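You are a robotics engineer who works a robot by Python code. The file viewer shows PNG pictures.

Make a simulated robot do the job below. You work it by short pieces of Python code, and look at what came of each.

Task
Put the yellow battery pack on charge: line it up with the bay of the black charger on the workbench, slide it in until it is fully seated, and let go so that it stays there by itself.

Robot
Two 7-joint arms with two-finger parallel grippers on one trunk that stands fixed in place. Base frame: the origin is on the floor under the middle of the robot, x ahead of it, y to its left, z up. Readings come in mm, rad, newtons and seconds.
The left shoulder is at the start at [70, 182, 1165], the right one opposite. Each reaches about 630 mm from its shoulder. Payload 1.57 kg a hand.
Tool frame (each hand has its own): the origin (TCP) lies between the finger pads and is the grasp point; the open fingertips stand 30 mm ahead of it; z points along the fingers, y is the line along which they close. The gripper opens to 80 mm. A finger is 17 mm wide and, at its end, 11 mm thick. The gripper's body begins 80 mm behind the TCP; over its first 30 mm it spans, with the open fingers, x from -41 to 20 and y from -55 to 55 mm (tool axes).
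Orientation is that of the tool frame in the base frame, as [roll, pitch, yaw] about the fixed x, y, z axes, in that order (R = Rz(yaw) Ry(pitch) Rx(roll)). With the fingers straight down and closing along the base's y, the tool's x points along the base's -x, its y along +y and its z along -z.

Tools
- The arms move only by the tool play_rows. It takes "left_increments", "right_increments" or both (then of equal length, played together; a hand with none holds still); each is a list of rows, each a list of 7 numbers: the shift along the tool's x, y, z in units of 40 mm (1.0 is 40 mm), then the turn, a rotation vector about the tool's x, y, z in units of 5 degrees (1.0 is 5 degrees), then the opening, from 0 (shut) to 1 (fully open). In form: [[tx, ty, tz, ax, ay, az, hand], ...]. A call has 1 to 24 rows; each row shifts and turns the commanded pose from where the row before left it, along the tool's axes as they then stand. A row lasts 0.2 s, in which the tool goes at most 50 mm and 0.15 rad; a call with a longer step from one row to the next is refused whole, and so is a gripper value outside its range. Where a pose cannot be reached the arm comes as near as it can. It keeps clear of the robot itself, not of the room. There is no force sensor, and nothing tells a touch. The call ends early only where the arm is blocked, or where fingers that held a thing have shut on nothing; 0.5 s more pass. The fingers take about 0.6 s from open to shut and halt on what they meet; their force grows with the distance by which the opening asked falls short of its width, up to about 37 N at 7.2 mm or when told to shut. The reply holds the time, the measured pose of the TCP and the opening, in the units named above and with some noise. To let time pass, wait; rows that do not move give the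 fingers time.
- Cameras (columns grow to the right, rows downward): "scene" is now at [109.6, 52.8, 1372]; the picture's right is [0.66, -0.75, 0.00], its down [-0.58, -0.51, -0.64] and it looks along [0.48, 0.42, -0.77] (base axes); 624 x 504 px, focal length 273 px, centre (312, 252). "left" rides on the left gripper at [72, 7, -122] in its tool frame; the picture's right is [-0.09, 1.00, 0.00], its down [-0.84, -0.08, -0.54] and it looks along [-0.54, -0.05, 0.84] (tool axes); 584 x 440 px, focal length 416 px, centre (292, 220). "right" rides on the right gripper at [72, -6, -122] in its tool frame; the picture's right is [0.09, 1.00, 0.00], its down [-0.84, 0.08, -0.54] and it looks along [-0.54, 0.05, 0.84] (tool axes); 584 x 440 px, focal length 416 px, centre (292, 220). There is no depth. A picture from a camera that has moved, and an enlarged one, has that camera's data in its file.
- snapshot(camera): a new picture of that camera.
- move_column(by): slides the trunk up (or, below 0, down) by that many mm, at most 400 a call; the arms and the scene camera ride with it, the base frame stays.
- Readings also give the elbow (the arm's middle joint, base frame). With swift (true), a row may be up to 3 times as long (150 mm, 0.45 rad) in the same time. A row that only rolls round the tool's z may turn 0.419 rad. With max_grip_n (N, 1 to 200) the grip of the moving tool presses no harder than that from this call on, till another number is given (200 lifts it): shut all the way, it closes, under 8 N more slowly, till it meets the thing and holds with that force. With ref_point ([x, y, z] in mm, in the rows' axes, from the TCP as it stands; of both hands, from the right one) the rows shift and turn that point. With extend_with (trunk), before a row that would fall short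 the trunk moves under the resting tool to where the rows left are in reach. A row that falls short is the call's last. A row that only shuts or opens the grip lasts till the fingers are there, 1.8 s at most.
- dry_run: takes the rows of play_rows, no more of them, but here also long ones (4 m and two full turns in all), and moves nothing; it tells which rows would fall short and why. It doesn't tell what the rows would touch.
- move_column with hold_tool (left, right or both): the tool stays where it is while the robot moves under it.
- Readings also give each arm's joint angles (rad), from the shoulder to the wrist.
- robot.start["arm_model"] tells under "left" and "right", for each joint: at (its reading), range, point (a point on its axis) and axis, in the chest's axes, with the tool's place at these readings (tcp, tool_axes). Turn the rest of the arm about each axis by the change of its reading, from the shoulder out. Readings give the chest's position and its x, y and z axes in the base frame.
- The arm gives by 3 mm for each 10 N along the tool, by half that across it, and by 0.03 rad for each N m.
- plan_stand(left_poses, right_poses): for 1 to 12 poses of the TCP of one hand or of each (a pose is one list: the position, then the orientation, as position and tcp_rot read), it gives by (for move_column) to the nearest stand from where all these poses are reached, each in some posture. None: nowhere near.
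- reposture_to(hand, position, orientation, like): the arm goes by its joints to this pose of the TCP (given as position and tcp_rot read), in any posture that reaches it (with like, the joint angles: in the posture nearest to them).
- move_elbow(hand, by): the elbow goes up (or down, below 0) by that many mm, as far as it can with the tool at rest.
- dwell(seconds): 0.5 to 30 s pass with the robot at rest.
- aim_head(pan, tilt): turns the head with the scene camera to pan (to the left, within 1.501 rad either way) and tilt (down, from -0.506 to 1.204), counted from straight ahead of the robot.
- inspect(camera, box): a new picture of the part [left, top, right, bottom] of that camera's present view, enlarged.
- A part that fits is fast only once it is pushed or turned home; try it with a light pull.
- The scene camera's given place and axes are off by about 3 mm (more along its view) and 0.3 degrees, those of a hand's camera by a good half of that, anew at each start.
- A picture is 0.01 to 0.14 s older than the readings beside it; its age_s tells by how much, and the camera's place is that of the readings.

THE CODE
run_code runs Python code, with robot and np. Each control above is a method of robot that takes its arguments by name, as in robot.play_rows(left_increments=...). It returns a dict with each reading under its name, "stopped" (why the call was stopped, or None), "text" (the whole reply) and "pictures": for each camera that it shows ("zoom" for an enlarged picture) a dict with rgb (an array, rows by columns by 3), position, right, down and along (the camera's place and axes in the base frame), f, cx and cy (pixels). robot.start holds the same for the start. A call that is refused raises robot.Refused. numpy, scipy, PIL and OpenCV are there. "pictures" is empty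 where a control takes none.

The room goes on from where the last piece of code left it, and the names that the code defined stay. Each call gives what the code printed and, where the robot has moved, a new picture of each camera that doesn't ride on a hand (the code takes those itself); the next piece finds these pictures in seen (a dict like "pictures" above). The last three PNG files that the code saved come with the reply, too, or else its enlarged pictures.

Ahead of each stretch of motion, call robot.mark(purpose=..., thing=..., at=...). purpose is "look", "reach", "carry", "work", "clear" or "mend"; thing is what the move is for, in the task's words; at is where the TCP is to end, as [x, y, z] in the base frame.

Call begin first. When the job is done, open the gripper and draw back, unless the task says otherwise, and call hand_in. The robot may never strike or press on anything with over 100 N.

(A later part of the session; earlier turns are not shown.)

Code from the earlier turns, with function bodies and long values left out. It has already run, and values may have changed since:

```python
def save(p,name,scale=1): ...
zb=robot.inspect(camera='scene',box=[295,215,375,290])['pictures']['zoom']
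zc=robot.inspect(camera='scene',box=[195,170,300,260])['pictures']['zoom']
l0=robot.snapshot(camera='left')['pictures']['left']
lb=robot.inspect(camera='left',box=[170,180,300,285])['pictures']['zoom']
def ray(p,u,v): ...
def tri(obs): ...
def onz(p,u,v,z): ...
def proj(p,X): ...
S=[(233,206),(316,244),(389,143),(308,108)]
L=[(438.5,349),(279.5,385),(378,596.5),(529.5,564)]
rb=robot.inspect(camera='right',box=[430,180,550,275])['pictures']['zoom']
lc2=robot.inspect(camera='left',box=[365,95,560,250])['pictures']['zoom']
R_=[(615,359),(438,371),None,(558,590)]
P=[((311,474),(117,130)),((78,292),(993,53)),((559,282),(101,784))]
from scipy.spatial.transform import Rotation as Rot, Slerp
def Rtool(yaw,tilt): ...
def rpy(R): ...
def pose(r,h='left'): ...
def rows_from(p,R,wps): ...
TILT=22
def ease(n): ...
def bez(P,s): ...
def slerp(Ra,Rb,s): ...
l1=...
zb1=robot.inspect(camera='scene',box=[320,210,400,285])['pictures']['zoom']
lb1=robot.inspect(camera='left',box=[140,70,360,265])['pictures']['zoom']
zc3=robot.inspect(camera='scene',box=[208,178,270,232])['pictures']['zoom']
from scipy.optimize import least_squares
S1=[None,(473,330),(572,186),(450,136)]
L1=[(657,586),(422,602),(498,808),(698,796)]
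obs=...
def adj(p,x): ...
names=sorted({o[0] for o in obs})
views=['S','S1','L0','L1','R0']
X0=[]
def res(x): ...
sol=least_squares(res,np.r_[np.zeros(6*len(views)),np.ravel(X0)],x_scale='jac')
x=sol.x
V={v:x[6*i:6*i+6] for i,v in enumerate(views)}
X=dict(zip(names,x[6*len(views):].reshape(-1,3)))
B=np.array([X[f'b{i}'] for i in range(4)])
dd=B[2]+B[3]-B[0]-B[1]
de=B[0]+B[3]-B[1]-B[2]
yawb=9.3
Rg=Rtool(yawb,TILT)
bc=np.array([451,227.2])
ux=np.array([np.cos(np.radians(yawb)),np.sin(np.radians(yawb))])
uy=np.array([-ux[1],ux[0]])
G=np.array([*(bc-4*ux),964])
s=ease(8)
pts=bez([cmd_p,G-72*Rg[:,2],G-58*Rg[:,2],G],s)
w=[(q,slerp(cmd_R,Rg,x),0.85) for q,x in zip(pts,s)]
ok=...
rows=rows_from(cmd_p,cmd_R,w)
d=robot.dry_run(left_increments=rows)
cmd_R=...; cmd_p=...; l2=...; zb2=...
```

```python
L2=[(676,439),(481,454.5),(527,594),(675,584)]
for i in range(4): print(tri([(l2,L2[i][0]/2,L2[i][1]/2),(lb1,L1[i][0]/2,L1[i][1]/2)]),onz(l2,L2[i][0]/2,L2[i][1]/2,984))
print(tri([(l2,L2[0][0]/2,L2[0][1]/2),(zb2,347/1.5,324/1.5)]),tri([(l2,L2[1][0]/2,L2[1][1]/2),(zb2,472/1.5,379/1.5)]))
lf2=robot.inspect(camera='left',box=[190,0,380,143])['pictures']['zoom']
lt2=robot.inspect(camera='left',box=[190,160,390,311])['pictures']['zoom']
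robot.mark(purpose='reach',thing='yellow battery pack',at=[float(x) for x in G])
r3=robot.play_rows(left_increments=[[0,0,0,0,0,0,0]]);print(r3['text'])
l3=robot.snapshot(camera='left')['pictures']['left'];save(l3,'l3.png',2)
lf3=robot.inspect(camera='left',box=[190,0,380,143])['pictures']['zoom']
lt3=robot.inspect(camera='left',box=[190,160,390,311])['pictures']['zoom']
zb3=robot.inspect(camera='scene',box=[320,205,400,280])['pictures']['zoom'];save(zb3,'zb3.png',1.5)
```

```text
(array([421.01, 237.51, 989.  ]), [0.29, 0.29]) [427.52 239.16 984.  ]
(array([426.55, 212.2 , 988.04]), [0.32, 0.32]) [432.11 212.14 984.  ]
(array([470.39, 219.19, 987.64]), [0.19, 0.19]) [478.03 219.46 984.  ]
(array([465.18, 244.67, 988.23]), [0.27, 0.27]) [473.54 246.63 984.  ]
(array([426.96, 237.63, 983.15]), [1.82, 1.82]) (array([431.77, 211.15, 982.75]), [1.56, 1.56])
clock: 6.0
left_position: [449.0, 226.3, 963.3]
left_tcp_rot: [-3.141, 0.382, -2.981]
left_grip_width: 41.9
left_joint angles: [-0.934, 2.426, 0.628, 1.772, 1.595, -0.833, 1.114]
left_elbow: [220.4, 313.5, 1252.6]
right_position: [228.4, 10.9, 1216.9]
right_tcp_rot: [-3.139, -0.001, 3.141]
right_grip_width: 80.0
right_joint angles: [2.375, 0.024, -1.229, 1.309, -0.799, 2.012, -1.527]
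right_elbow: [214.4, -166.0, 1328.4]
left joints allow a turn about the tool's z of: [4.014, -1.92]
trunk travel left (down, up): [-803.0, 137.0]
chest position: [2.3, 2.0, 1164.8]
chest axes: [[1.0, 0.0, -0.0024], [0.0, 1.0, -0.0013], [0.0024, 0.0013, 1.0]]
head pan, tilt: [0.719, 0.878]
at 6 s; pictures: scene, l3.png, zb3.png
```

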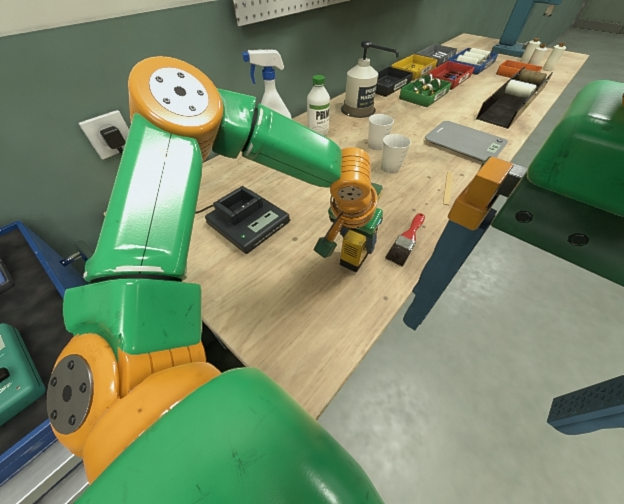

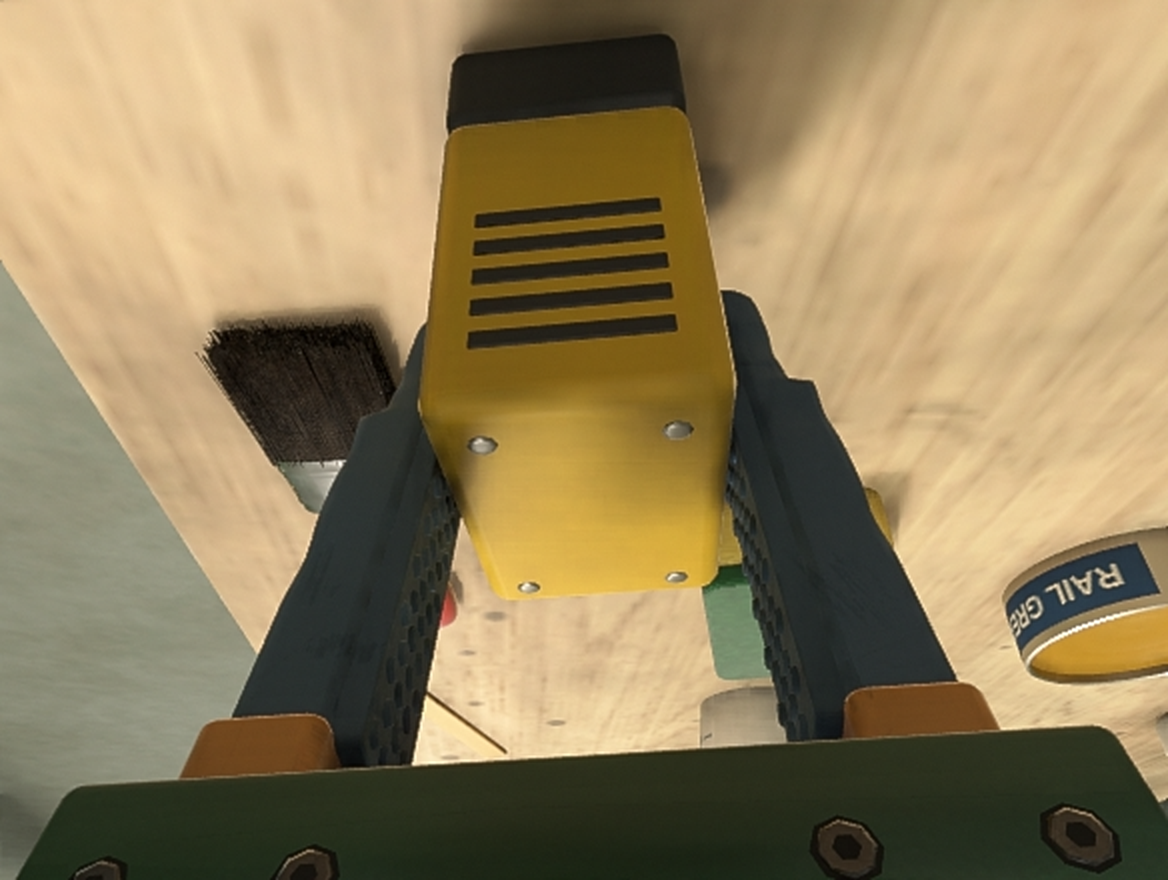

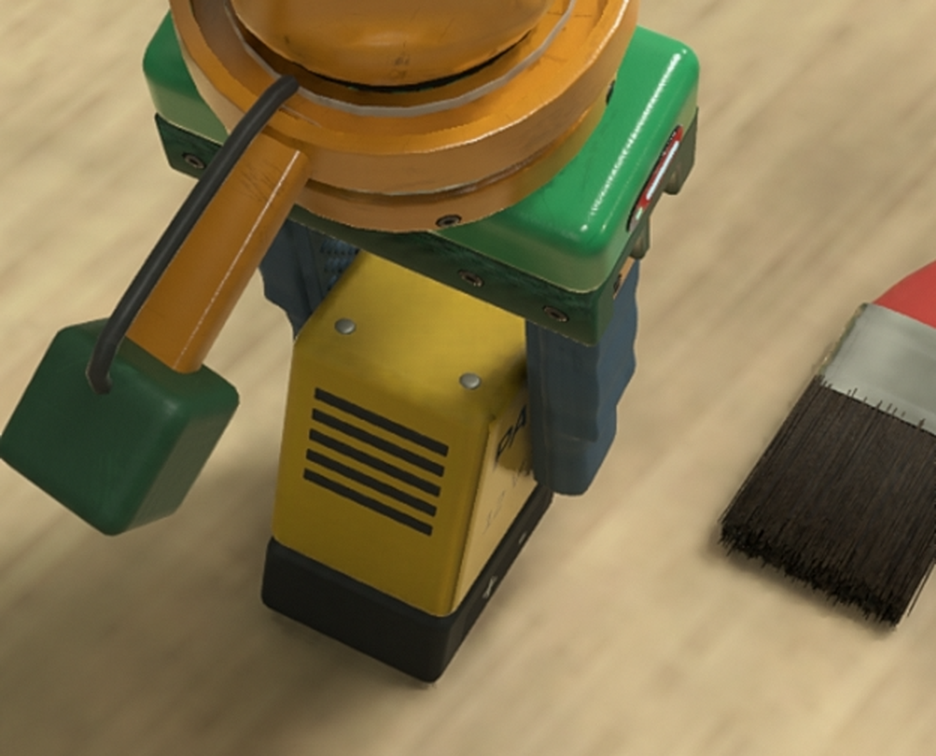

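```python
Rb=Rtool(0,TILT)
H=np.array([369,510.5,1035])
s=ease(14)
pts=bez([cmd_p,cmd_p+[0,0,105],H+[8,-45,40],H],s)
w=[(q,slerp(cmd_R,Rb,np.clip((x-0.05)/0.85,0,1)),0) for q,x in zip(pts,s)]
print(np.array(pts))
rows=rows_from(cmd_p,cmd_R,w)
d=robot.dry_run(left_increments=rows);print(d['text'])
if 'every row' in d['text']:
    robot.mark(purpose='carry',thing='yellow battery pack',at=[float(x) for x in H])
    r4=robot.play_rows(left_increments=rows);print(r4['text'])
    cmd_p,cmd_R=w[-1][0],w[-1][1];print(cmd_p,rpy(cmd_R).round(4).tolist())
    l4=robot.snapshot(camera='left')['pictures']['left'];save(l4,'l4.png',2)
    z4=robot.inspect(camera='scene',box=[185,145,290,230])['pictures']['zoom'];save(z4,'z4.png',2)
```

```text
[[ 447.01  226.69  968.27]
 [ 446.42  228.71  980.66]
 [ 444.01  236.97  998.93]
 [ 438.78  254.94 1018.17]
 [ 431.03  281.73 1034.31]
 [ 421.65  314.37 1046.1 ]
 [ 411.48  350.06 1053.64]
 [ 401.26  386.35 1057.31]
 [ 391.66  421.02 1057.57]
 [ 383.26  452.07 1054.92]
 [ 376.58  477.7  1049.96]
 [ 372.    496.39 1043.6 ]
 [ 369.63  507.19 1037.62]
 [ 369.    510.5  1035.  ]]
every row is in reach
clock: 9.9
left_position: [366.7, 509.4, 1034.5]
left_tcp_rot: [-3.139, 0.387, -3.139]
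left_grip_width: 41.9
left_joint angles: [-0.567, 1.815, 0.55, 0.934, 1.943, -1.325, -0.511]
left_elbow: [118.0, 393.1, 1207.7]
right_position: [228.5, 11.3, 1217.0]
right_tcp_rot: [-3.139, -0.001, 3.141]
right_grip_width: 80.0
right_joint angles: [2.372, 0.033, -1.227, 1.316, -0.798, 2.014, -1.527]
right_elbow: [215.6, -167.9, 1326.2]
left joints allow a turn about the tool's z of: [2.443, -3.665]
trunk travel left (down, up): [-803.0, 137.0]
chest position: [2.5, 4.5, 1163.6]
chest axes: [[1.0, 0.0, -0.0022], [0.0, 1.0, -0.0032], [0.0022, 0.0032, 1.0]]
head pan, tilt: [0.719, 0.878]
[ 369.   510.5 1035. ] [3.1416, 0.384, 3.1416]
at 10 s; pictures: scene, l4.png, z4.png
```

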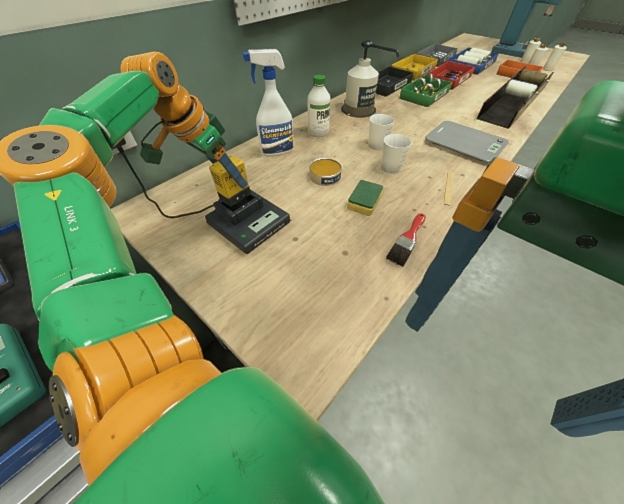

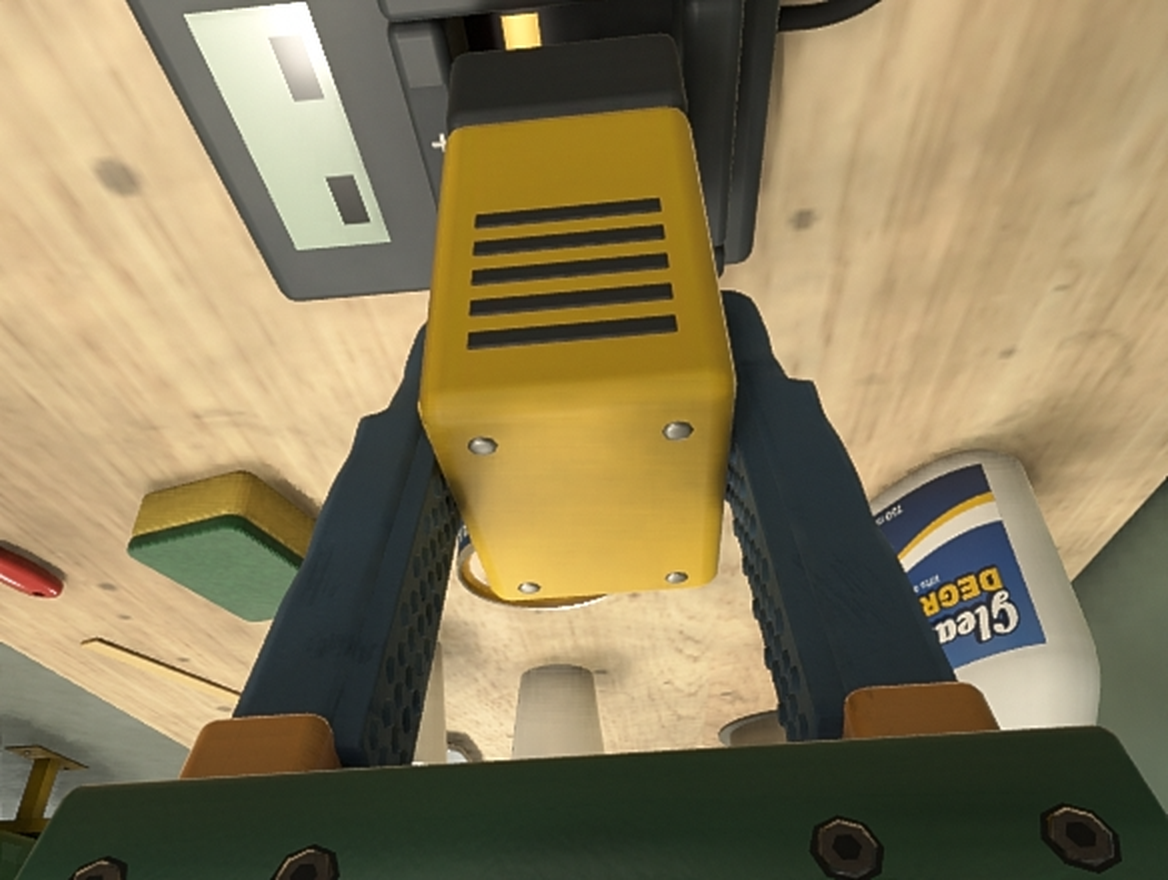

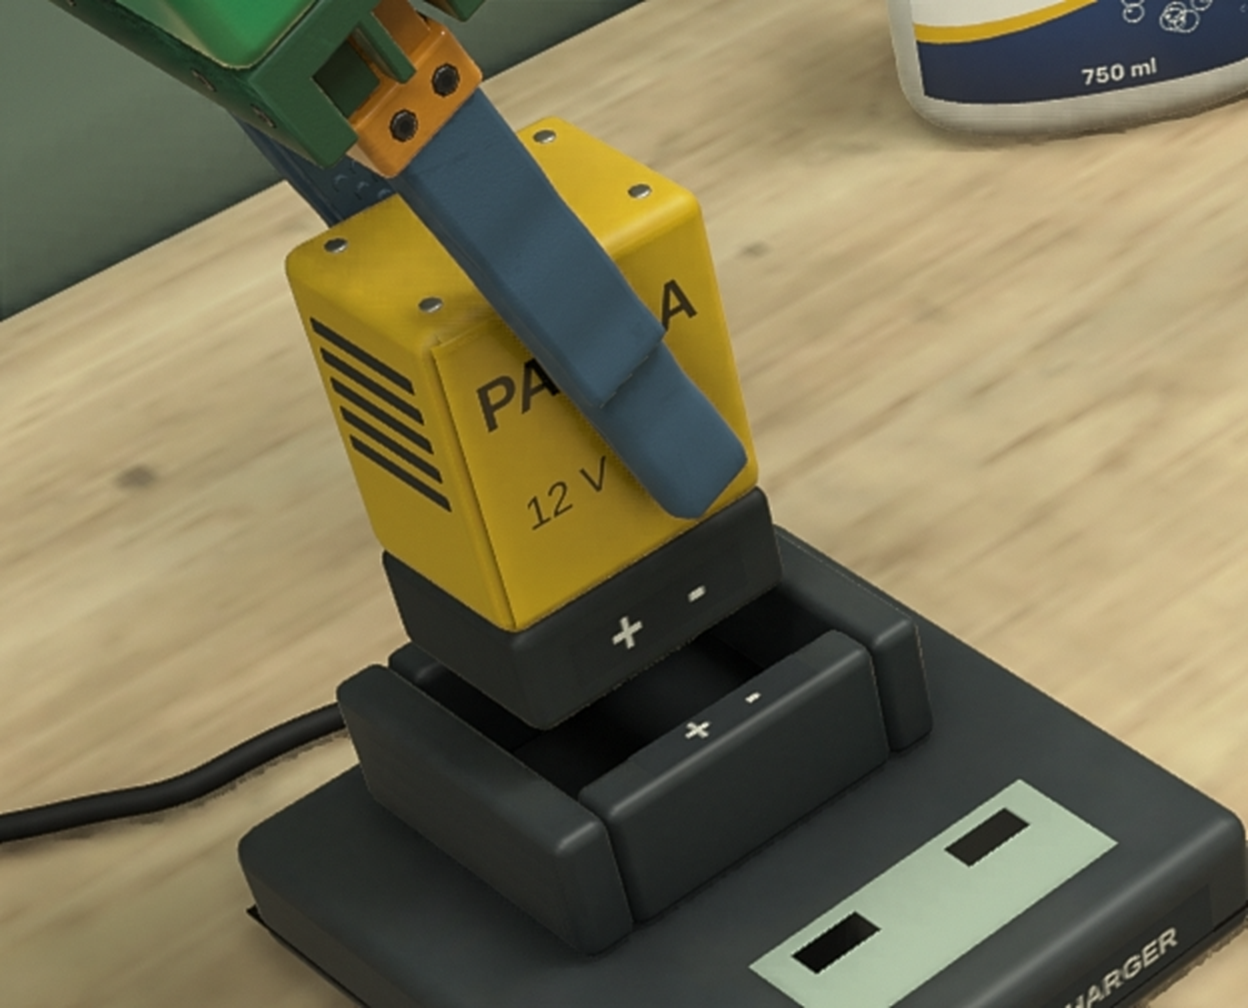

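```python
def saveg(p,name,scale=2,g=0.55):
    q=dict(p);q['rgb']=(255*(p['rgb']/255.)**g);save(q,name,scale)
lf4=robot.inspect(camera='left',box=[180,0,400,166])['pictures']['zoom']
ll4=robot.inspect(camera='left',box=[70,0,250,136])['pictures']['zoom']
z4b=robot.inspect(camera='scene',box=[205,175,272,229])['pictures']['zoom']
saveg(lf4,'lf4.png');saveg(ll4,'ll4.png',2,1);saveg(z4b,'z4b.png')
for p in (l4,lf4,ll4,z4,z4b): print(p['position'],p['along'].tolist(),p['f'],p['cx'],p['cy'])
```

```text
[ 256.1  515.9 1121.1] [0.8165, -0.0517, -0.5751] 416.2 292.0 220.0
[ 256.1  515.9 1121.1] [0.8165, -0.0517, -0.5751] 1103.2 297.3 583.1
[ 256.1  515.9 1121.1] [0.8165, -0.0517, -0.5751] 1346.6 719.1 711.8
[ 110.8   54.8 1371. ] [0.4793, 0.4182, -0.7716] 1620.0 753.7 634.4
[ 110.8   54.8 1371. ] [0.4793, 0.4182, -0.7716] 2544.5 996.5 717.7
at 10 s; pictures: lf4.png, ll4.png, z4b.png
```

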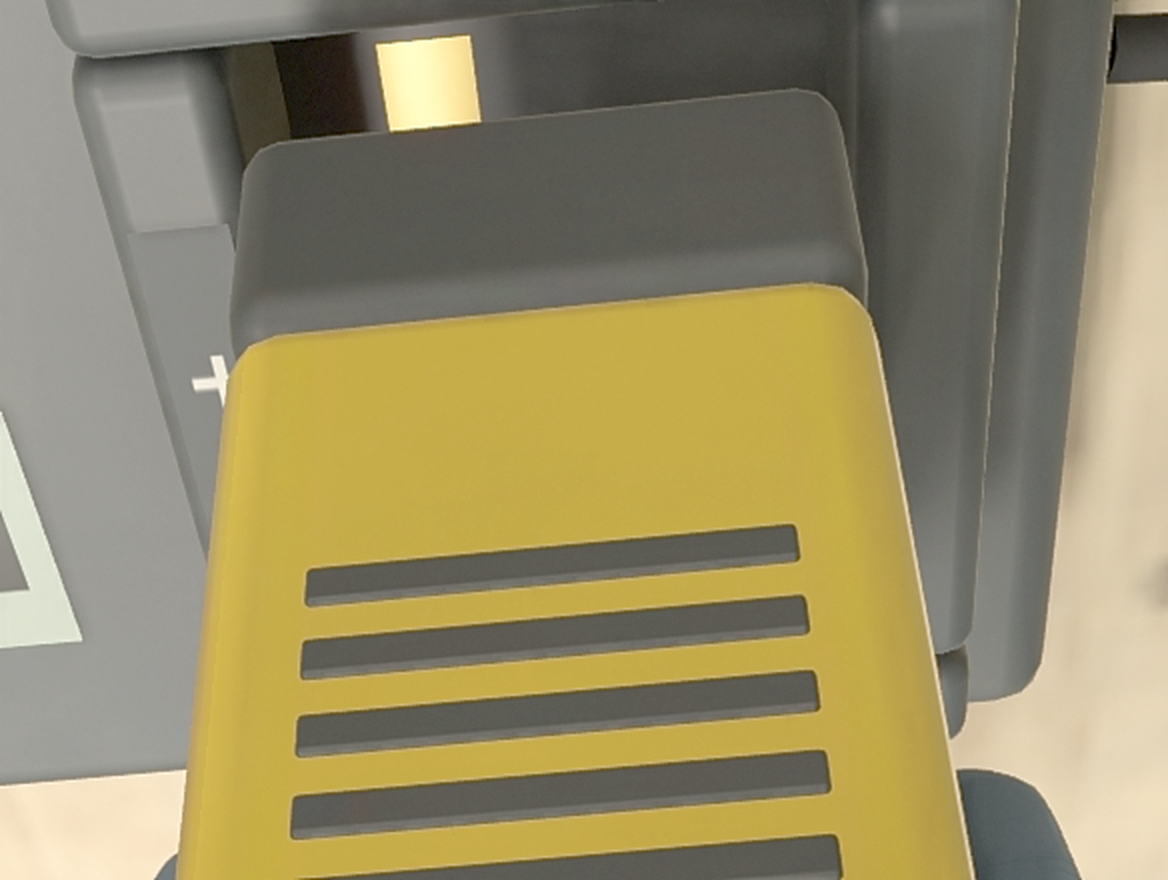

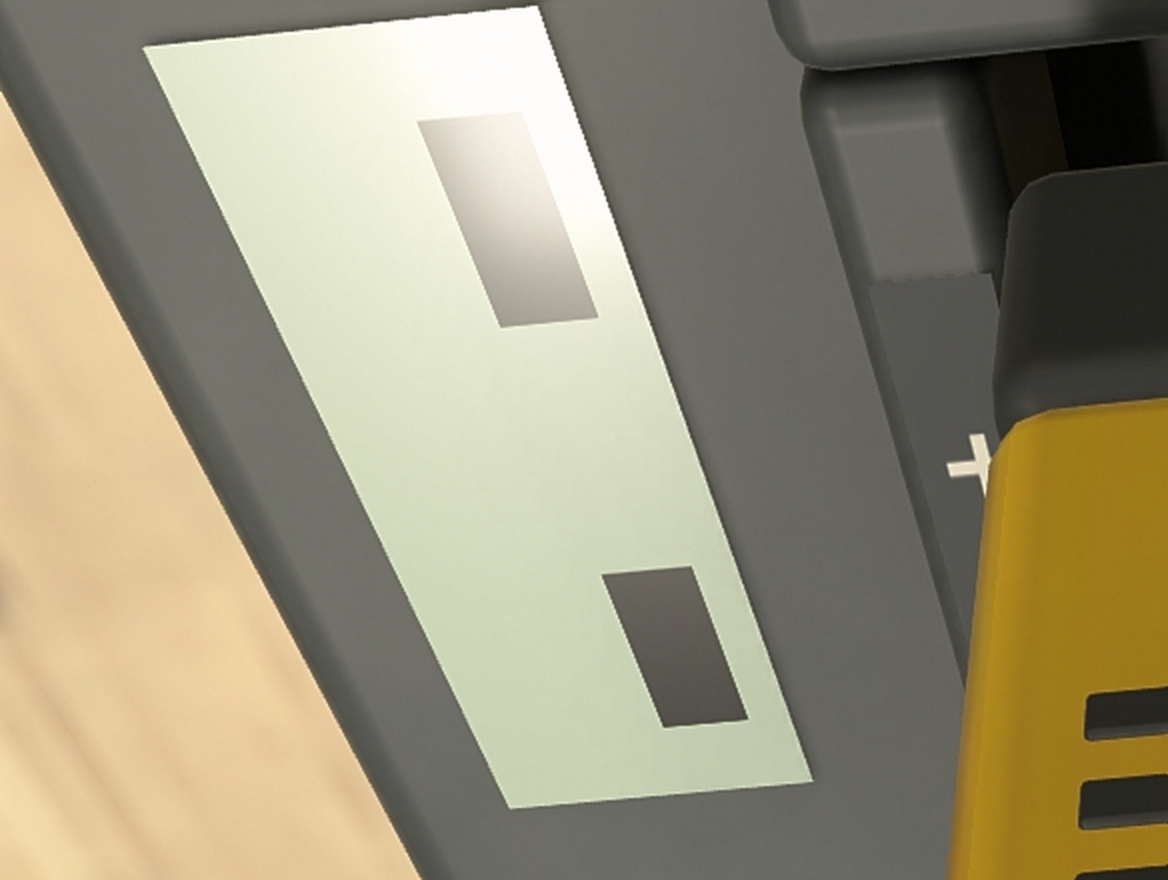

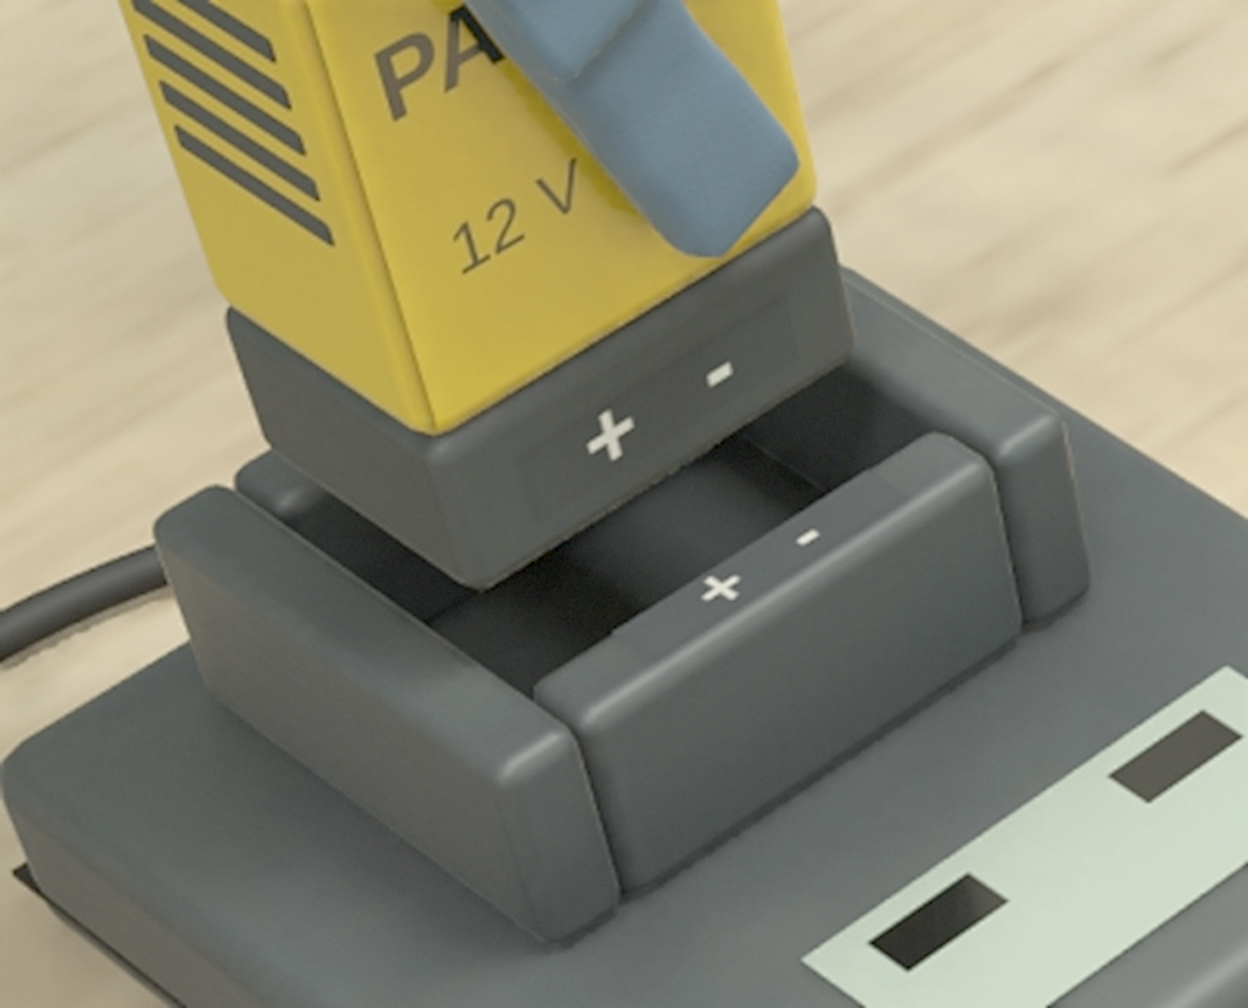

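```python
from scipy.spatial import ConvexHull
def sil(p,u,v,R,c,lo,hi,rad):
    # signed miss distance (mm) of a pixel's ray from a rounded box
    o,d=ray(p,u,v);o=R.T@(o-c);d=R.T@d
    lo=np.array(lo)+rad;hi=np.array(hi)-rad
    e1=np.cross(d,[0,0,1.]);e1/=np.linalg.norm(e1);e2=np.cross(d,e1)
    C=np.array([[a,b,cc] for a in(lo[0],hi[0]) for b in(lo[1],hi[1]) for cc in(lo[2],hi[2])])-o
    Q=np.c_[C@e1,C@e2];h=ConvexHull(Q);Hh=Q[h.vertices]
    m=h.equations[:,2].max()
    if m<0: return m-rad
    A=Hh;Bb=np.roll(Hh,-1,0);t=np.clip(-(A*(Bb-A)).sum(1)/((Bb-A)**2).sum(1),0,1)
    return np.linalg.norm(A+t[:,None]*(Bb-A),axis=1).min()-rad
def pt(p,u,v,X):
    o,d=ray(p,u,v);e=(X-o)-d*((X-o)@d);return list(e)
par=dict(cx=372,cy=510.5,cz=929,cyaw=0,cr=0,cp=0,ix=32,iy=24,wt=12,wh=28,wr=3,
 bx=367,by=510,bz=973,byaw=0,br=0,bp=0,fx=30,fy=21,fh=20,fr=3,sx=22.2,sy=13.1,sz=83,
 la=-28,lb=44,lc=-58,ld=-86,lz=0.5,px=-6,py=-30,vx=-30,vy=14,vz=42,ppx=-7,ppz=10,
 s0=0,s1=0,s2=0,s3=0,s4=0,s5=0,h0=0,h1=0,h2=0,h3=0,h4=0,h5=0,t0=0,t1=0,t2=0,t3=0,t4=0,t5=0,m0=0,m1=0,m2=0,m3=0,m4=0,m5=0)
keys=list(par)
class NS: pass
def unpack(x):
    n=NS();n.__dict__.update(dict(zip(keys,x)));return n
def model(x,verbose=False):
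    n=unpack(x);g=n.__dict__
    gv=lambda c:np.array([g[f'{c}{i}'] for i in range(6)])*[1,1,1,1e-3,1e-3,1e-3]
    vs,vh,vt,vm=gv('s'),gv('h'),gv('t'),gv('m')
    Z,Zb,Lw,Ll,Lf,Z3,M0=adj(z4,vs),adj(z4b,vs),adj(l4,vh),adj(ll4,vh),adj(lf4,vh),adj(zc3,vs+vt),adj(lc2,vm)
    Rc=Rot.from_euler('xyz',[n.cr,n.cp,n.cyaw],degrees=True).as_matrix();c=np.array([n.cx,n.cy,n.cz])
    Rb_=Rot.from_euler('xyz',[n.br,n.bp,n.byaw],degrees=True).as_matrix();b=np.array([n.bx,n.by,n.bz])
    r=[];sg=lambda p:0.25 if p in_scene else 0.15
    return r
```

```text
Traceback (most recent call last):
  File "code13", line 31
    r=[];sg=lambda p:0.25 if p in_scene else 0.15
                     ^^^^^^^^^
SyntaxError: expected 'else' after 'if' expression
at 10 s; pictures: none, as the robot has not moved
```

```python
from scipy.spatial import ConvexHull
def sil(p,u,v,R,c,lo,hi,rad):
    o,d=ray(p,u,v);o=R.T@(o-c);d=R.T@d
    lo=np.array(lo)+rad;hi=np.array(hi)-rad
    e1=np.cross(d,[0,0,1.]);e1/=np.linalg.norm(e1);e2=np.cross(d,e1)
    C=np.array([[a,b,cc] for a in(lo[0],hi[0]) for b in(lo[1],hi[1]) for cc in(lo[2],hi[2])])-o
    Q=np.c_[C@e1,C@e2];h=ConvexHull(Q);Hh=Q[h.vertices]
    m=h.equations[:,2].max()
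    if m<0: return m-rad
    A=Hh;Bb=np.roll(Hh,-1,0);t=np.clip(-(A*(Bb-A)).sum(1)/((Bb-A)**2).sum(1),0,1)
    return np.linalg.norm(A+t[:,None]*(Bb-A),axis=1).min()-rad
def pt(p,u,v,X):
    o,d=ray(p,u/2,v/2);e=(X-o)-d*((X-o)@d);return list(e)
par=dict(cx=372,cy=510.5,cz=929,cyaw=0,cr=0,cp=0,ix=32,iy=24,wt=12,wh=28,wr=3,
 bx=367,by=510,bz=973,byaw=0,br=0,bp=0,fx=30,fy=21,fh=20,fr=3,sx=22.2,sy=13.1,sz=83,
 la=-28,lb=44,lc=-58,ld=-86,lz=0.5,px=-6,vx=-30,vy=14,vz=42,
 **{f'{c}{i}':0 for c in 'shtm' for i in range(6)})
keys=list(par)
class NS: pass
def unpack(x):
    n=NS();n.__dict__.update(dict(zip(keys,x)));return n
def model(x,verbose=False):
    n=unpack(x);g=n.__dict__
    gv=lambda c:np.array([g[f'{c}{i}'] for i in range(6)])*[1,1,1,1e-3,1e-3,1e-3]
    vs,vh,vt,vm=gv('s'),gv('h'),gv('t'),gv('m')
    Z,Zb,Lw,Ll,Lf,Z3,M0=adj(z4,vs),adj(z4b,vs),adj(l4,vh),adj(ll4,vh),adj(lf4,vh),adj(zc3,vs+vt),adj(lc2,vm)
    Rc=Rot.from_euler('xyz',[n.cr,n.cp,n.cyaw],degrees=True).as_matrix();c=np.array([n.cx,n.cy,n.cz])
    Rb_=Rot.from_euler('xyz',[n.br,n.bp,n.byaw],degrees=True).as_matrix();b=np.array([n.bx,n.by,n.bz])
    C=lambda *a:c+Rc@np.array(a);Bt=lambda *a:b+Rb_@np.array(a)
    G_={}
    G_['label']=pt(Z,749,967,C(n.la,n.lc,n.lz))+pt(Zb,801,959,C(n.la,n.lc,n.lz))+pt(Ll,538,6,C(n.la,n.lc,n.lz))+pt(Z3,789,908,C(n.la,n.lc,n.lz))\
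      +pt(Z,1020,779,C(n.lb,n.lc,n.lz))+pt(Zb,1228,665,C(n.lb,n.lc,n.lz))+pt(Ll,813,781,C(n.lb,n.lc,n.lz))+pt(Z3,1216,614,C(n.lb,n.lc,n.lz))\
      +pt(Z,1118,843,C(n.lb,n.ld,n.lz))+pt(Ll,510,808,C(n.lb,n.ld,n.lz))+pt(M0,198,737,C(n.lb,n.ld,n.lz))+pt(Ll,143,47,C(n.la,n.ld,n.lz))
    G_['plus']=pt(Zb,720,588,C(n.px,-n.iy-n.wt/2,n.wh+.2))+pt(Ll,982,467,C(n.px,-n.iy-n.wt/2,n.wh+.2))+pt(Z3,708,537,C(n.px,-n.iy-n.wt/2,n.wh+.2))
    G_['screws']=[]
    for (a,bb),zs,ls in zip([(-1,1),(-1,-1),(1,-1),(1,1)],[(335,245),(430,304),(639,191),(544,136)],[(678,430),(482,446),(528,588),(677,578)]):
        G_['screws']+=pt(Z,*zs,Bt(a*n.sx,bb*n.sy,n.sz))+pt(Lw,*ls,Bt(a*n.sx,bb*n.sy,n.sz))
    G_['vent']=pt(Zb,334,247,Bt(n.vx,-n.vy,n.vz))+pt(Lf,307,569,Bt(n.vx,-n.vy,n.vz))+pt(Zb,180,147,Bt(n.vx,n.vy,n.vz))+pt(Lf,796,524,Bt(n.vx,n.vy,n.vz))
    foot=(Rb_,b,[-n.fx,-n.fy,0],[n.fx,n.fy,n.fh],n.fr)
    S_=lambda p,uv,box:[sil(p,u/2,v/2,*box) for u,v in uv]
    G_['foot']=S_(Lf,[(290,140),(480,122),(780,90),(241,190),(232,300),(842,135),(864,255)],foot)+S_(Zb,[(231,335),(263,425),(300,472),(450,576),(520,570),(780,401),(834,232),(854,325)],foot)
    ox,oy=n.ix+n.wt,n.iy+n.wt
    near=(Rc,c,[-ox,-oy,0],[-n.ix,oy,n.wh],n.wr);far=(Rc,c,[n.ix,-oy,0],[ox,oy,n.wh],n.wr)
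    back=(Rc,c,[-n.ix,n.iy,0],[n.ix,oy,n.wh],n.wr);front=(Rc,c,[-n.ix,-oy,0],[n.ix,-n.iy,n.wh],n.wr)
    G_['near']=S_(Lf,[(120,56),(400,29),(640,3),(50,10)],near)+S_(Z3,[(146,495),(175,580),(160,458),(190,439),(300,490),(410,567),(572,710),(604,830)],near)+S_(M0,[(640,409),(830,394),(1004,350)],near)+S_(Zb,[(158,545),(185,628),(320,545),(425,620)],near)
    G_['far']=S_(Z3,[(650,167),(680,149),(720,154),(800,207),(1058,400),(1075,505)],far)+S_(M0,[(908,740),(880,767)],far)+S_(Lf,[(968,690)],far)
    G_['back']=S_(Z3,[(250,402),(430,294),(600,194)],back)+S_(Lf,[(1017,30),(994,350),(973,620)],back)+S_(M0,[(978,450),(925,680)],back)
    G_['front']=S_(Z3,[(560,611),(830,431),(890,392),(983,440),(1004,565)],front)+S_(Lf,[(79,115),(130,300),(195,520)],front)+S_(M0,[(624,440)],front)
    r=[]
    for k,v in G_.items():
        r+=list(np.array(v)/0.25)
        if verbose: print(k,np.array(v))
    r+=list(vs[:3]/3)+list(vs[3:]/.005)+list(vh[:3]/1.6)+list(vh[3:]/.003)+list(vm[:3]/1.6)+list(vm[3:]/.003)+list(vt[:3]/.8)+list(vt[3:]/.0015)
    r+=[n.cr/.15,n.cp/.15,(n.lz-.5)/.5,(n.fh-20)/2,(n.fr-3)/1,(n.wr-3)/1,(n.vx+n.fx)/.6]
    return np.array(r)
sol=least_squares(model,np.array([par[k] for k in keys],float),loss='soft_l1',max_nfev=40);model(sol.x,True)
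n=unpack(sol.x);print({k:round(float(v),2) for k,v in n.__dict__.items()},sol.cost)
print('bay - battery',n.cx-n.bx,n.cy-n.by,n.cz-n.bz,'angles',n.cr-n.br,n.cp-n.bp,n.cyaw-n.byaw)
```

```text
label [ 0.09  0.09  0.13  0.01 -0.1  -0.09 -0.07 -0.06 -0.02  0.08 -0.07 -0.02
  0.03  0.02  0.04 -0.09  0.01 -0.06  0.07  0.07  0.04 -0.06  0.04 -0.01
  0.07  0.03  0.07  0.03  0.03  0.01 -0.04 -0.08 -0.04 -0.1   0.01 -0.05]
plus [ 0.04 -0.07 -0.05 -0.12 -0.04 -0.07  0.07 -0.07 -0.03]
screws [ 0.05 -0.07 -0.07  0.    0.07  0.01  0.01 -0.06 -0.07 -0.05  0.01 -0.07
  0.02  0.04  0.08  0.03  0.03  0.06 -0.04  0.06  0.05  0.01 -0.02  0.01]
vent [-0.03  0.01 -0.01 -0.04 -0.03 -0.03  0.18 -0.03  0.08 -0.04  0.   -0.03]
foot [-0.03 -0.12 -0.03  0.1  -0.08  0.02  0.06 -0.   -0.21  0.19  0.12  0.14
 -0.21  0.09 -0.07]
near [-0.19 -0.12 -0.24 -0.1  -0.01  0.17 -0.28 -0.15  0.08  0.22  0.06 -0.25
 -0.03  0.09  0.12 -0.17  0.15  0.29  0.27]
far [-0.12 -0.09  0.1  -0.18  0.21 -0.01 -0.04 -0.12 -0.03]
back [ 0.01  0.18  0.15 -0.01  0.04 -0.04 -0.12  0.33]
front [-0.68  0.13  0.22  0.22 -0.19 -0.03  0.12 -0.05 -0.71]
{'cx': 371.99, 'cy': 509.51, 'cz': 930.72, 'cyaw': -0.08, 'cr': 0.0, 'cp': 0.02, 'ix': 32.4, 'iy': 23.15, 'wt': 12.34, 'wh': 30.27, 'wr': 3.3, 'bx': 368.65, 'by': 509.28, 'bz': 971.56, 'byaw': 0.04, 'br': -0.17, 'bp': -0.58, 'fx': 30.17, 'fy': 21.03, 'fh': 21.06, 'fr': 3.17, 'sx': 22.05, 'sy': 13.12, 'sz': 85.81, 'la': -25.12, 'lb': 45.34, 'lc': -58.29, 'ld': -86.42, 'lz': 0.5, 'px': -6.37, 'vx': -30.41, 'vy': 14.0, 'vz': 48.67, 's0': 2.52, 's1': -0.01, 's2': -0.32, 's3': 0.03, 's4': -0.14, 's5': 1.75, 'h0': -0.58, 'h1': -0.17, 'h2': -0.16, 'h3': -0.03, 'h4': -1.2, 'h5': 0.67, 't0': 0.0, 't1': 0.08, 't2': -0.01, 't3': 0.23, 't4': 0.06, 't5': -0.03, 'm0': -0.01, 'm1': 0.17, 'm2': 0.25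, 'm3': 0.07, 'm4': 0.18, 'm5': -2.88} 16.125129141075114
bay - battery 3.3304035608138065 0.2332758404705828 -40.84508823932049 angles 0.17661792694512982 0.5988758469103462 -0.12645231024815937
at 10 s; pictures: none, as the robot has not moved
```

```python
g=n.__dict__;gv=lambda c:np.array([g[f'{c}{i}'] for i in range(6)])*[1,1,1,1e-3,1e-3,1e-3]
Zb=adj(z4b,gv('s'));Z3=adj(zc3,gv('s')+gv('t'));Lf=adj(lf4,gv('h'));M0=adj(lc2,gv('m'))
def ony(p,u,v,y):
    o,d=ray(p,u/2,v/2);return o+d*(y-o[1])/d[1]
c=np.array([n.cx,n.cy,n.cz]);b=np.array([n.bx,n.by,n.bz])
for uv in [(712,378),(430,570),(600,460)]: print('floor',ony(Z3,*uv,n.cy+n.iy)-c)
print('floor',ony(M0,793,642,n.cy+n.iy)-c,ony(M0,835,400,n.cy+n.iy)-c)
print('contact',tri([(M0,658/2,414/2),(Lf,470/2,35/2)])[0]-c)
for t in (0,5,10): print('tip',ony(Zb,705,257,n.by-21-t)-b, ony(Lf,975,769,n.by+21+t)-b)
p4,R4=pose(r4);print('tip by kinematics',p4+30*R4[:,2]+8.5*R4[:,0]-b, p4-b)
```

```text
floor [30.97 23.15  3.63]
floor [-16.23  23.15   1.29]
floor [11.65 23.15  1.85]
floor [31.35 23.15  4.59] [-17.59  23.15   2.07]
contact [-17.    -7.     0.26]
tip [ 10.45 -21.    26.91] [-33.94  21.    71.62]
tip [  7.39 -26.    31.2 ] [-6.71 26.   44.9 ]
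tip [  4.32 -31.    35.49] [20.51 31.   18.17]
tip by kinematics [ 1.5   0.05 31.95] [-1.95  0.12 62.94]
at 10 s; pictures: none, as the robot has not moved
```

```python
Rb2=Rot.from_euler('y',0.5,degrees=True).as_matrix()@cmd_R
T=cmd_p+[3.8,0.2,-7.5]
w=[(cmd_p+[3.8*a,0.2*a,-7.5*b_],slerp(cmd_R,Rb2,a),0) for a,b_ in[(0.5,0.25),(0.9,0.7),(1,1)]]
robot.mark(purpose='carry',thing='yellow battery pack',at=[float(x) for x in T])
r5=robot.play_rows(left_increments=rows_from(cmd_p,cmd_R,w));print(r5['text'])
cmd_p,cmd_R=w[-1][0],w[-1][1];print(cmd_p,rpy(cmd_R).round(4).tolist())
lf5=robot.inspect(camera='left',box=[180,0,400,166])['pictures']['zoom']
ll5=robot.inspect(camera='left',box=[70,0,250,136])['pictures']['zoom']
z5b=robot.inspect(camera='scene',box=[205,175,272,229])['pictures']['zoom']
saveg(lf5,'lf5.png');saveg(ll5,'ll5.png',2,1);saveg(z5b,'z5b.png')
```

```text
clock: 10.9
left_position: [372.8, 509.8, 1026.4]
left_tcp_rot: [3.14, 0.378, -3.141]
left_grip_width: 41.9
left_joint angles: [-0.627, 1.834, 0.552, 0.918, 1.976, -1.292, -0.518]
left_elbow: [124.5, 389.2, 1212.3]
right_position: [228.7, 11.4, 1217.0]
right_tcp_rot: [-3.139, -0.001, 3.141]
right_grip_width: 80.0
right_joint angles: [2.374, 0.033, -1.227, 1.318, -0.798, 2.012, -1.527]
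right_elbow: [215.6, -167.9, 1326.2]
left joints allow a turn about the tool's z of: [2.443, -3.665]
trunk travel left (down, up): [-803.0, 137.0]
chest position: [2.8, 4.5, 1163.6]
chest axes: [[1.0, 0.0, -0.0025], [0.0, 1.0, -0.0032], [0.0025, 0.0032, 1.0]]
head pan, tilt: [0.719, 0.878]
[ 372.8  510.7 1027.5] [3.1416, 0.3752, 3.1416]
at 11 s; pictures: scene, lf5.png, ll5.png, z5b.png
```

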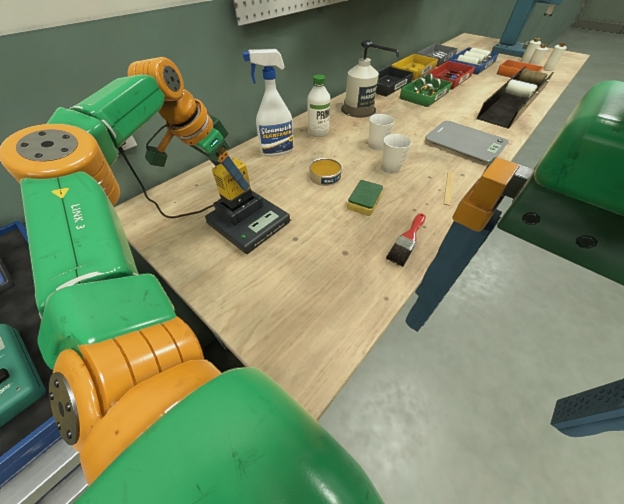

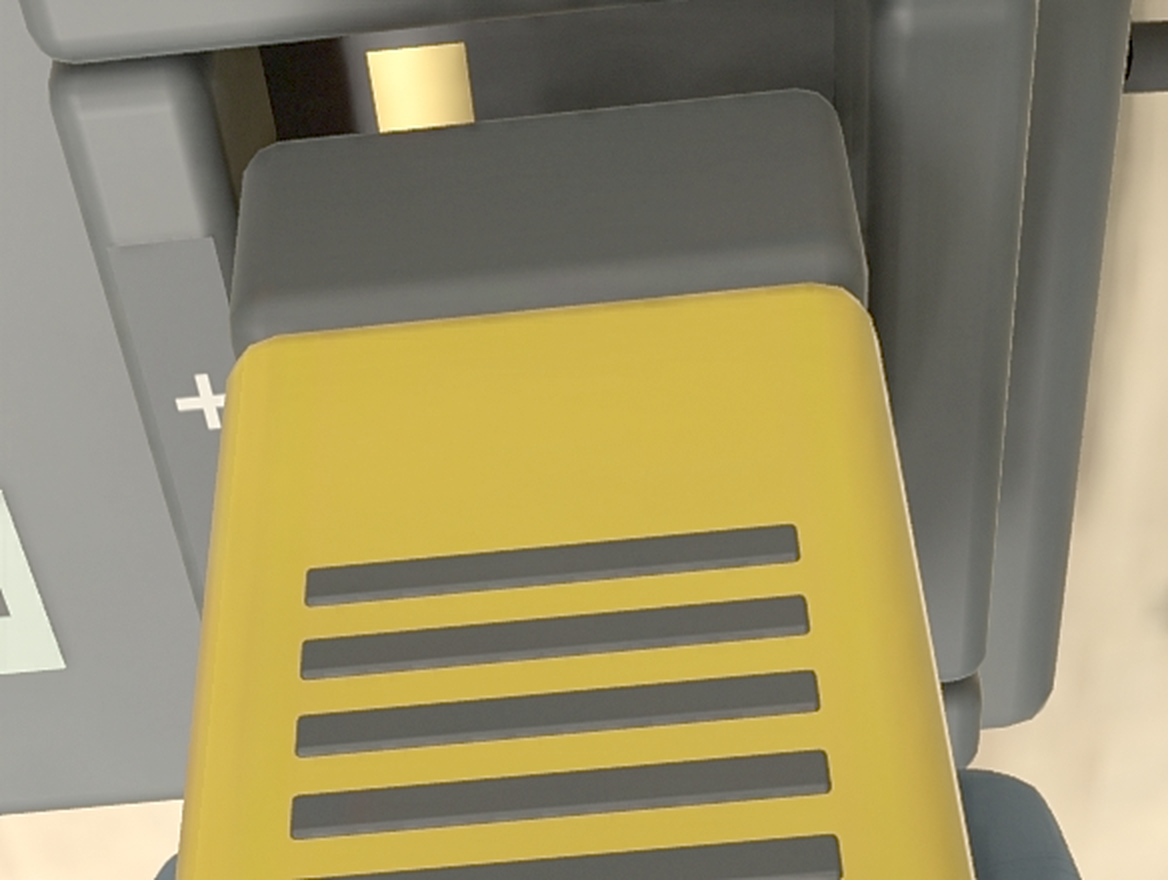

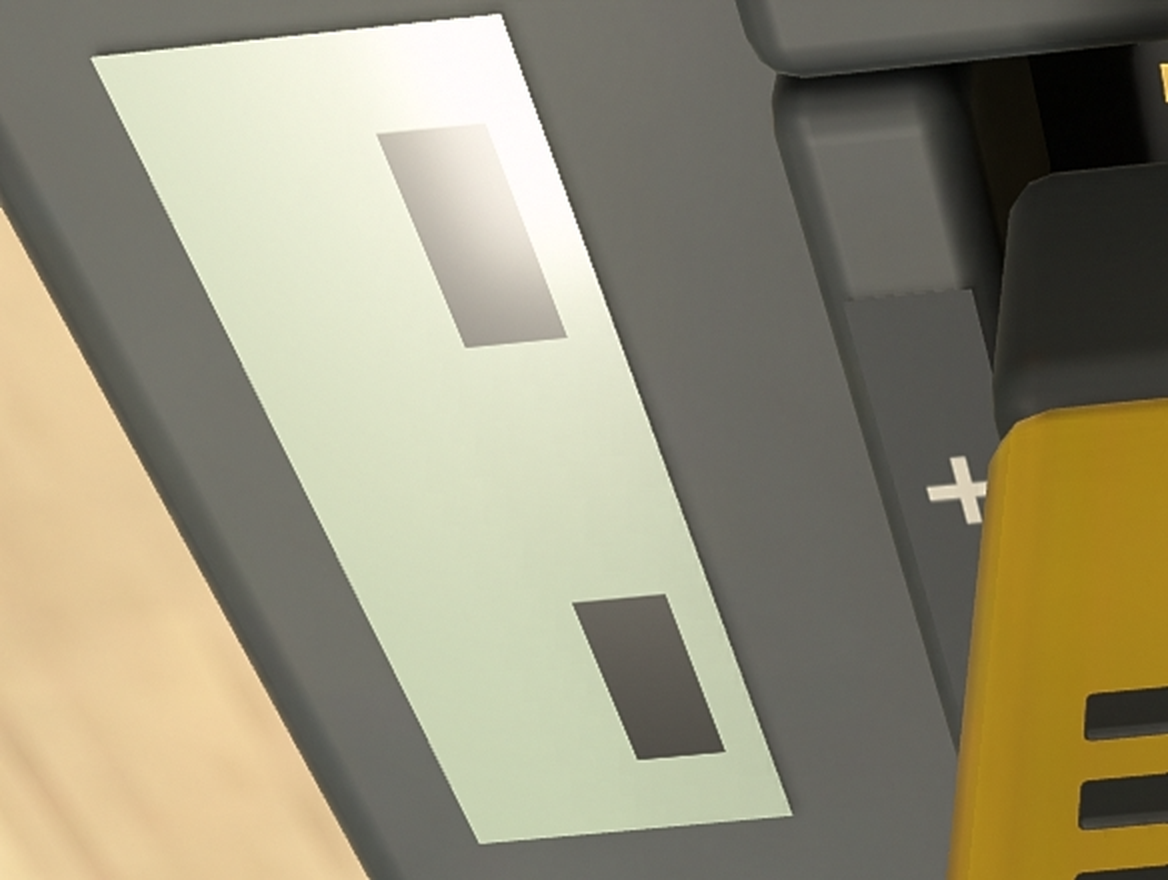

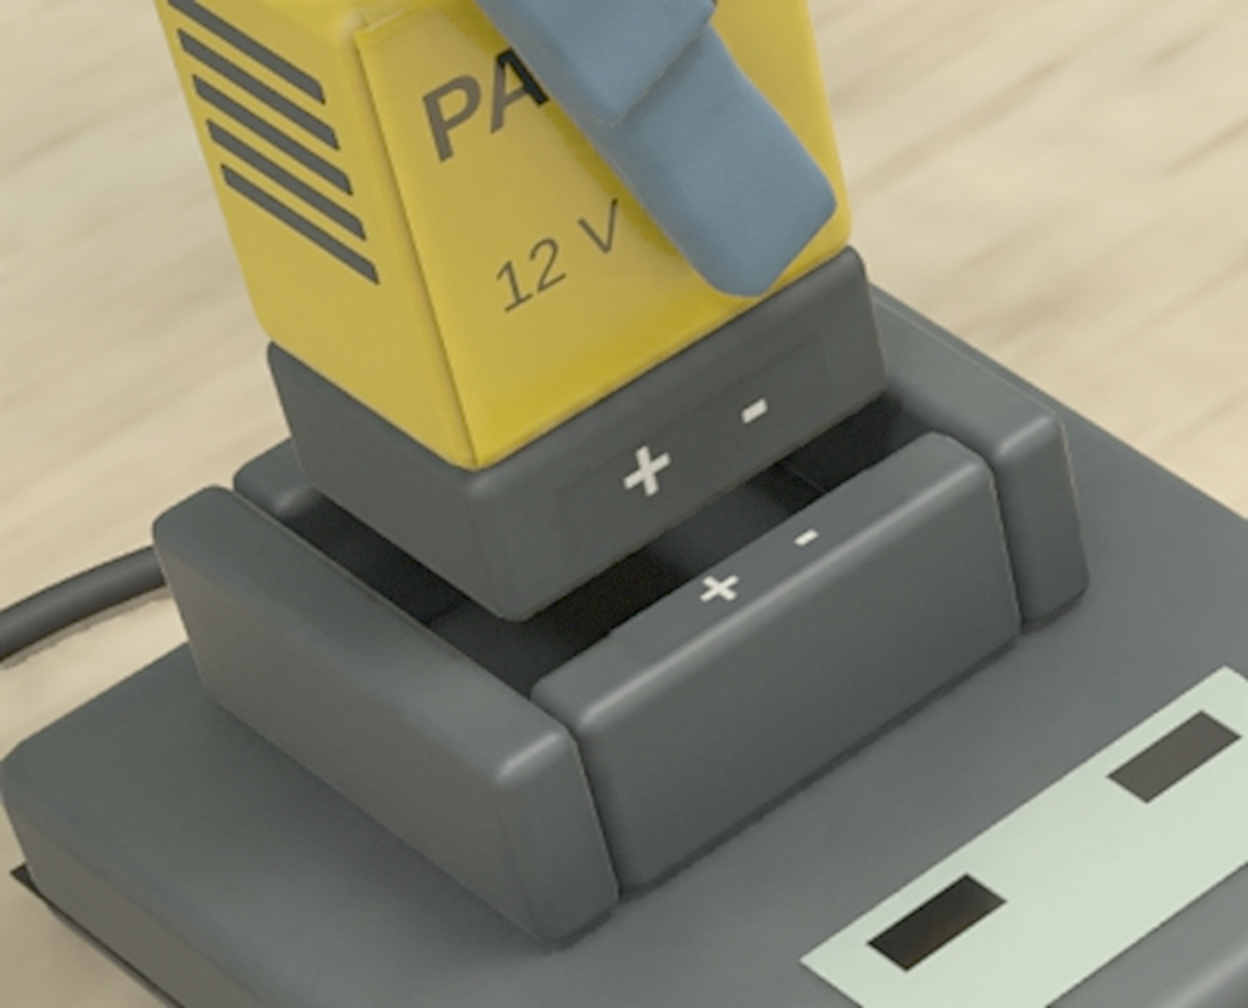

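```python
Rc=Rot.from_euler('xyz',[n.cr,n.cp,n.cyaw],degrees=True).as_matrix()
Rb_=Rot.from_euler('xyz',[n.br,n.bp,n.byaw],degrees=True).as_matrix()
C=lambda *a:c+Rc@np.array(a)
Ll=adj(ll4,gv('h'))
def track(lab,plus,vents,shift):
    def f(x):
        Q=Rot.from_rotvec(x[3:]*1e-3).as_matrix();q=dict(Ll);q['position']=b+x[:3]+Q@(Ll['position']-b)
        for k in('right','down','along'): q[k]=Q@Ll[k]
        r=[]
        for uv,X_ in zip(lab+[plus],[C(n.la,n.lc,n.lz),C(n.lb,n.lc,n.lz),C(n.lb,n.ld,n.lz),C(n.la,n.ld,n.lz),C(n.px,-n.iy-n.wt/2,n.wh+.2)]):
            if uv: r+=pt(q,*uv,X_)
        for uv,sg in zip(vents,(-1,1)): r+=pt(Zb,uv[0]-shift[0],uv[1]-shift[1],b+x[:3]+Q@Rb_@np.array([n.vx,sg*n.vy,n.vz]))
        return r
    so=least_squares(f,np.zeros(6));x=so.x
    print('battery - bay',b+x[:3]-c,'angles',Rot.from_matrix(Rc.T@Rot.from_rotvec(x[3:]*1e-3).as_matrix()@Rb_).as_euler('xyz',degrees=True),np.abs(so.fun).max())
track([(501,14),(793,815),(479,843),(91,57)],(966,490),[(379,285),(225,183)],(-2,1))
```

```text
battery - bay [-0.04 -0.44 33.89] angles [ 0.38 -0.17  0.26] 0.10403730162778402
at 11 s; pictures: none, as the robot has not moved
```

```python
D=np.array([0,0.3,-33.5]);T=cmd_p+D
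w=[(cmd_p+D*x,cmd_R,0) for x in ease(8)]
robot.mark(purpose='work',thing='yellow battery pack into the bay of the black charger',at=[float(x) for x in T])
r6=robot.play_rows(left_increments=rows_from(cmd_p,cmd_R,w));print(r6['text'])
cmd_p,cmd_R=w[-1][0],w[-1][1];print(cmd_p)
def look(i):
    lf=robot.inspect(camera='left',box=[180,0,400,166])['pictures']['zoom']
    ll=robot.inspect(camera='left',box=[70,0,250,136])['pictures']['zoom']
    zz=robot.inspect(camera='scene',box=[205,175,272,229])['pictures']['zoom']
    saveg(lf,f'lf{i}.png');saveg(ll,f'll{i}.png',2,1);saveg(zz,f'z{i}b.png');return lf,ll,zz
lf6,ll6,z6b=look(6)
```

```text
clock: 12.7
left_position: [371.4, 510.9, 994.2]
left_tcp_rot: [3.138, 0.38, 3.141]
left_grip_width: 41.9
left_joint angles: [-0.71, 1.794, 0.538, 0.955, 2.0, -1.183, -0.531]
left_elbow: [123.1, 395.9, 1196.7]
right_position: [228.8, 11.4, 1217.0]
right_tcp_rot: [-3.139, -0.001, 3.141]
right_grip_width: 80.0
right_joint angles: [2.374, 0.033, -1.227, 1.318, -0.798, 2.012, -1.527]
right_elbow: [215.6, -167.9, 1326.2]
left joints allow a turn about the tool's z of: [2.443, -3.665]
trunk travel left (down, up): [-803.0, 137.0]
chest position: [2.8, 4.6, 1163.6]
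chest axes: [[1.0, 0.0, -0.0025], [0.0, 1.0, -0.0033], [0.0025, 0.0033, 1.0]]
head pan, tilt: [0.719, 0.878]
[372.8 511.  994. ]
at 13 s; pictures: scene, lf6.png, ll6.png, z6b.png
```

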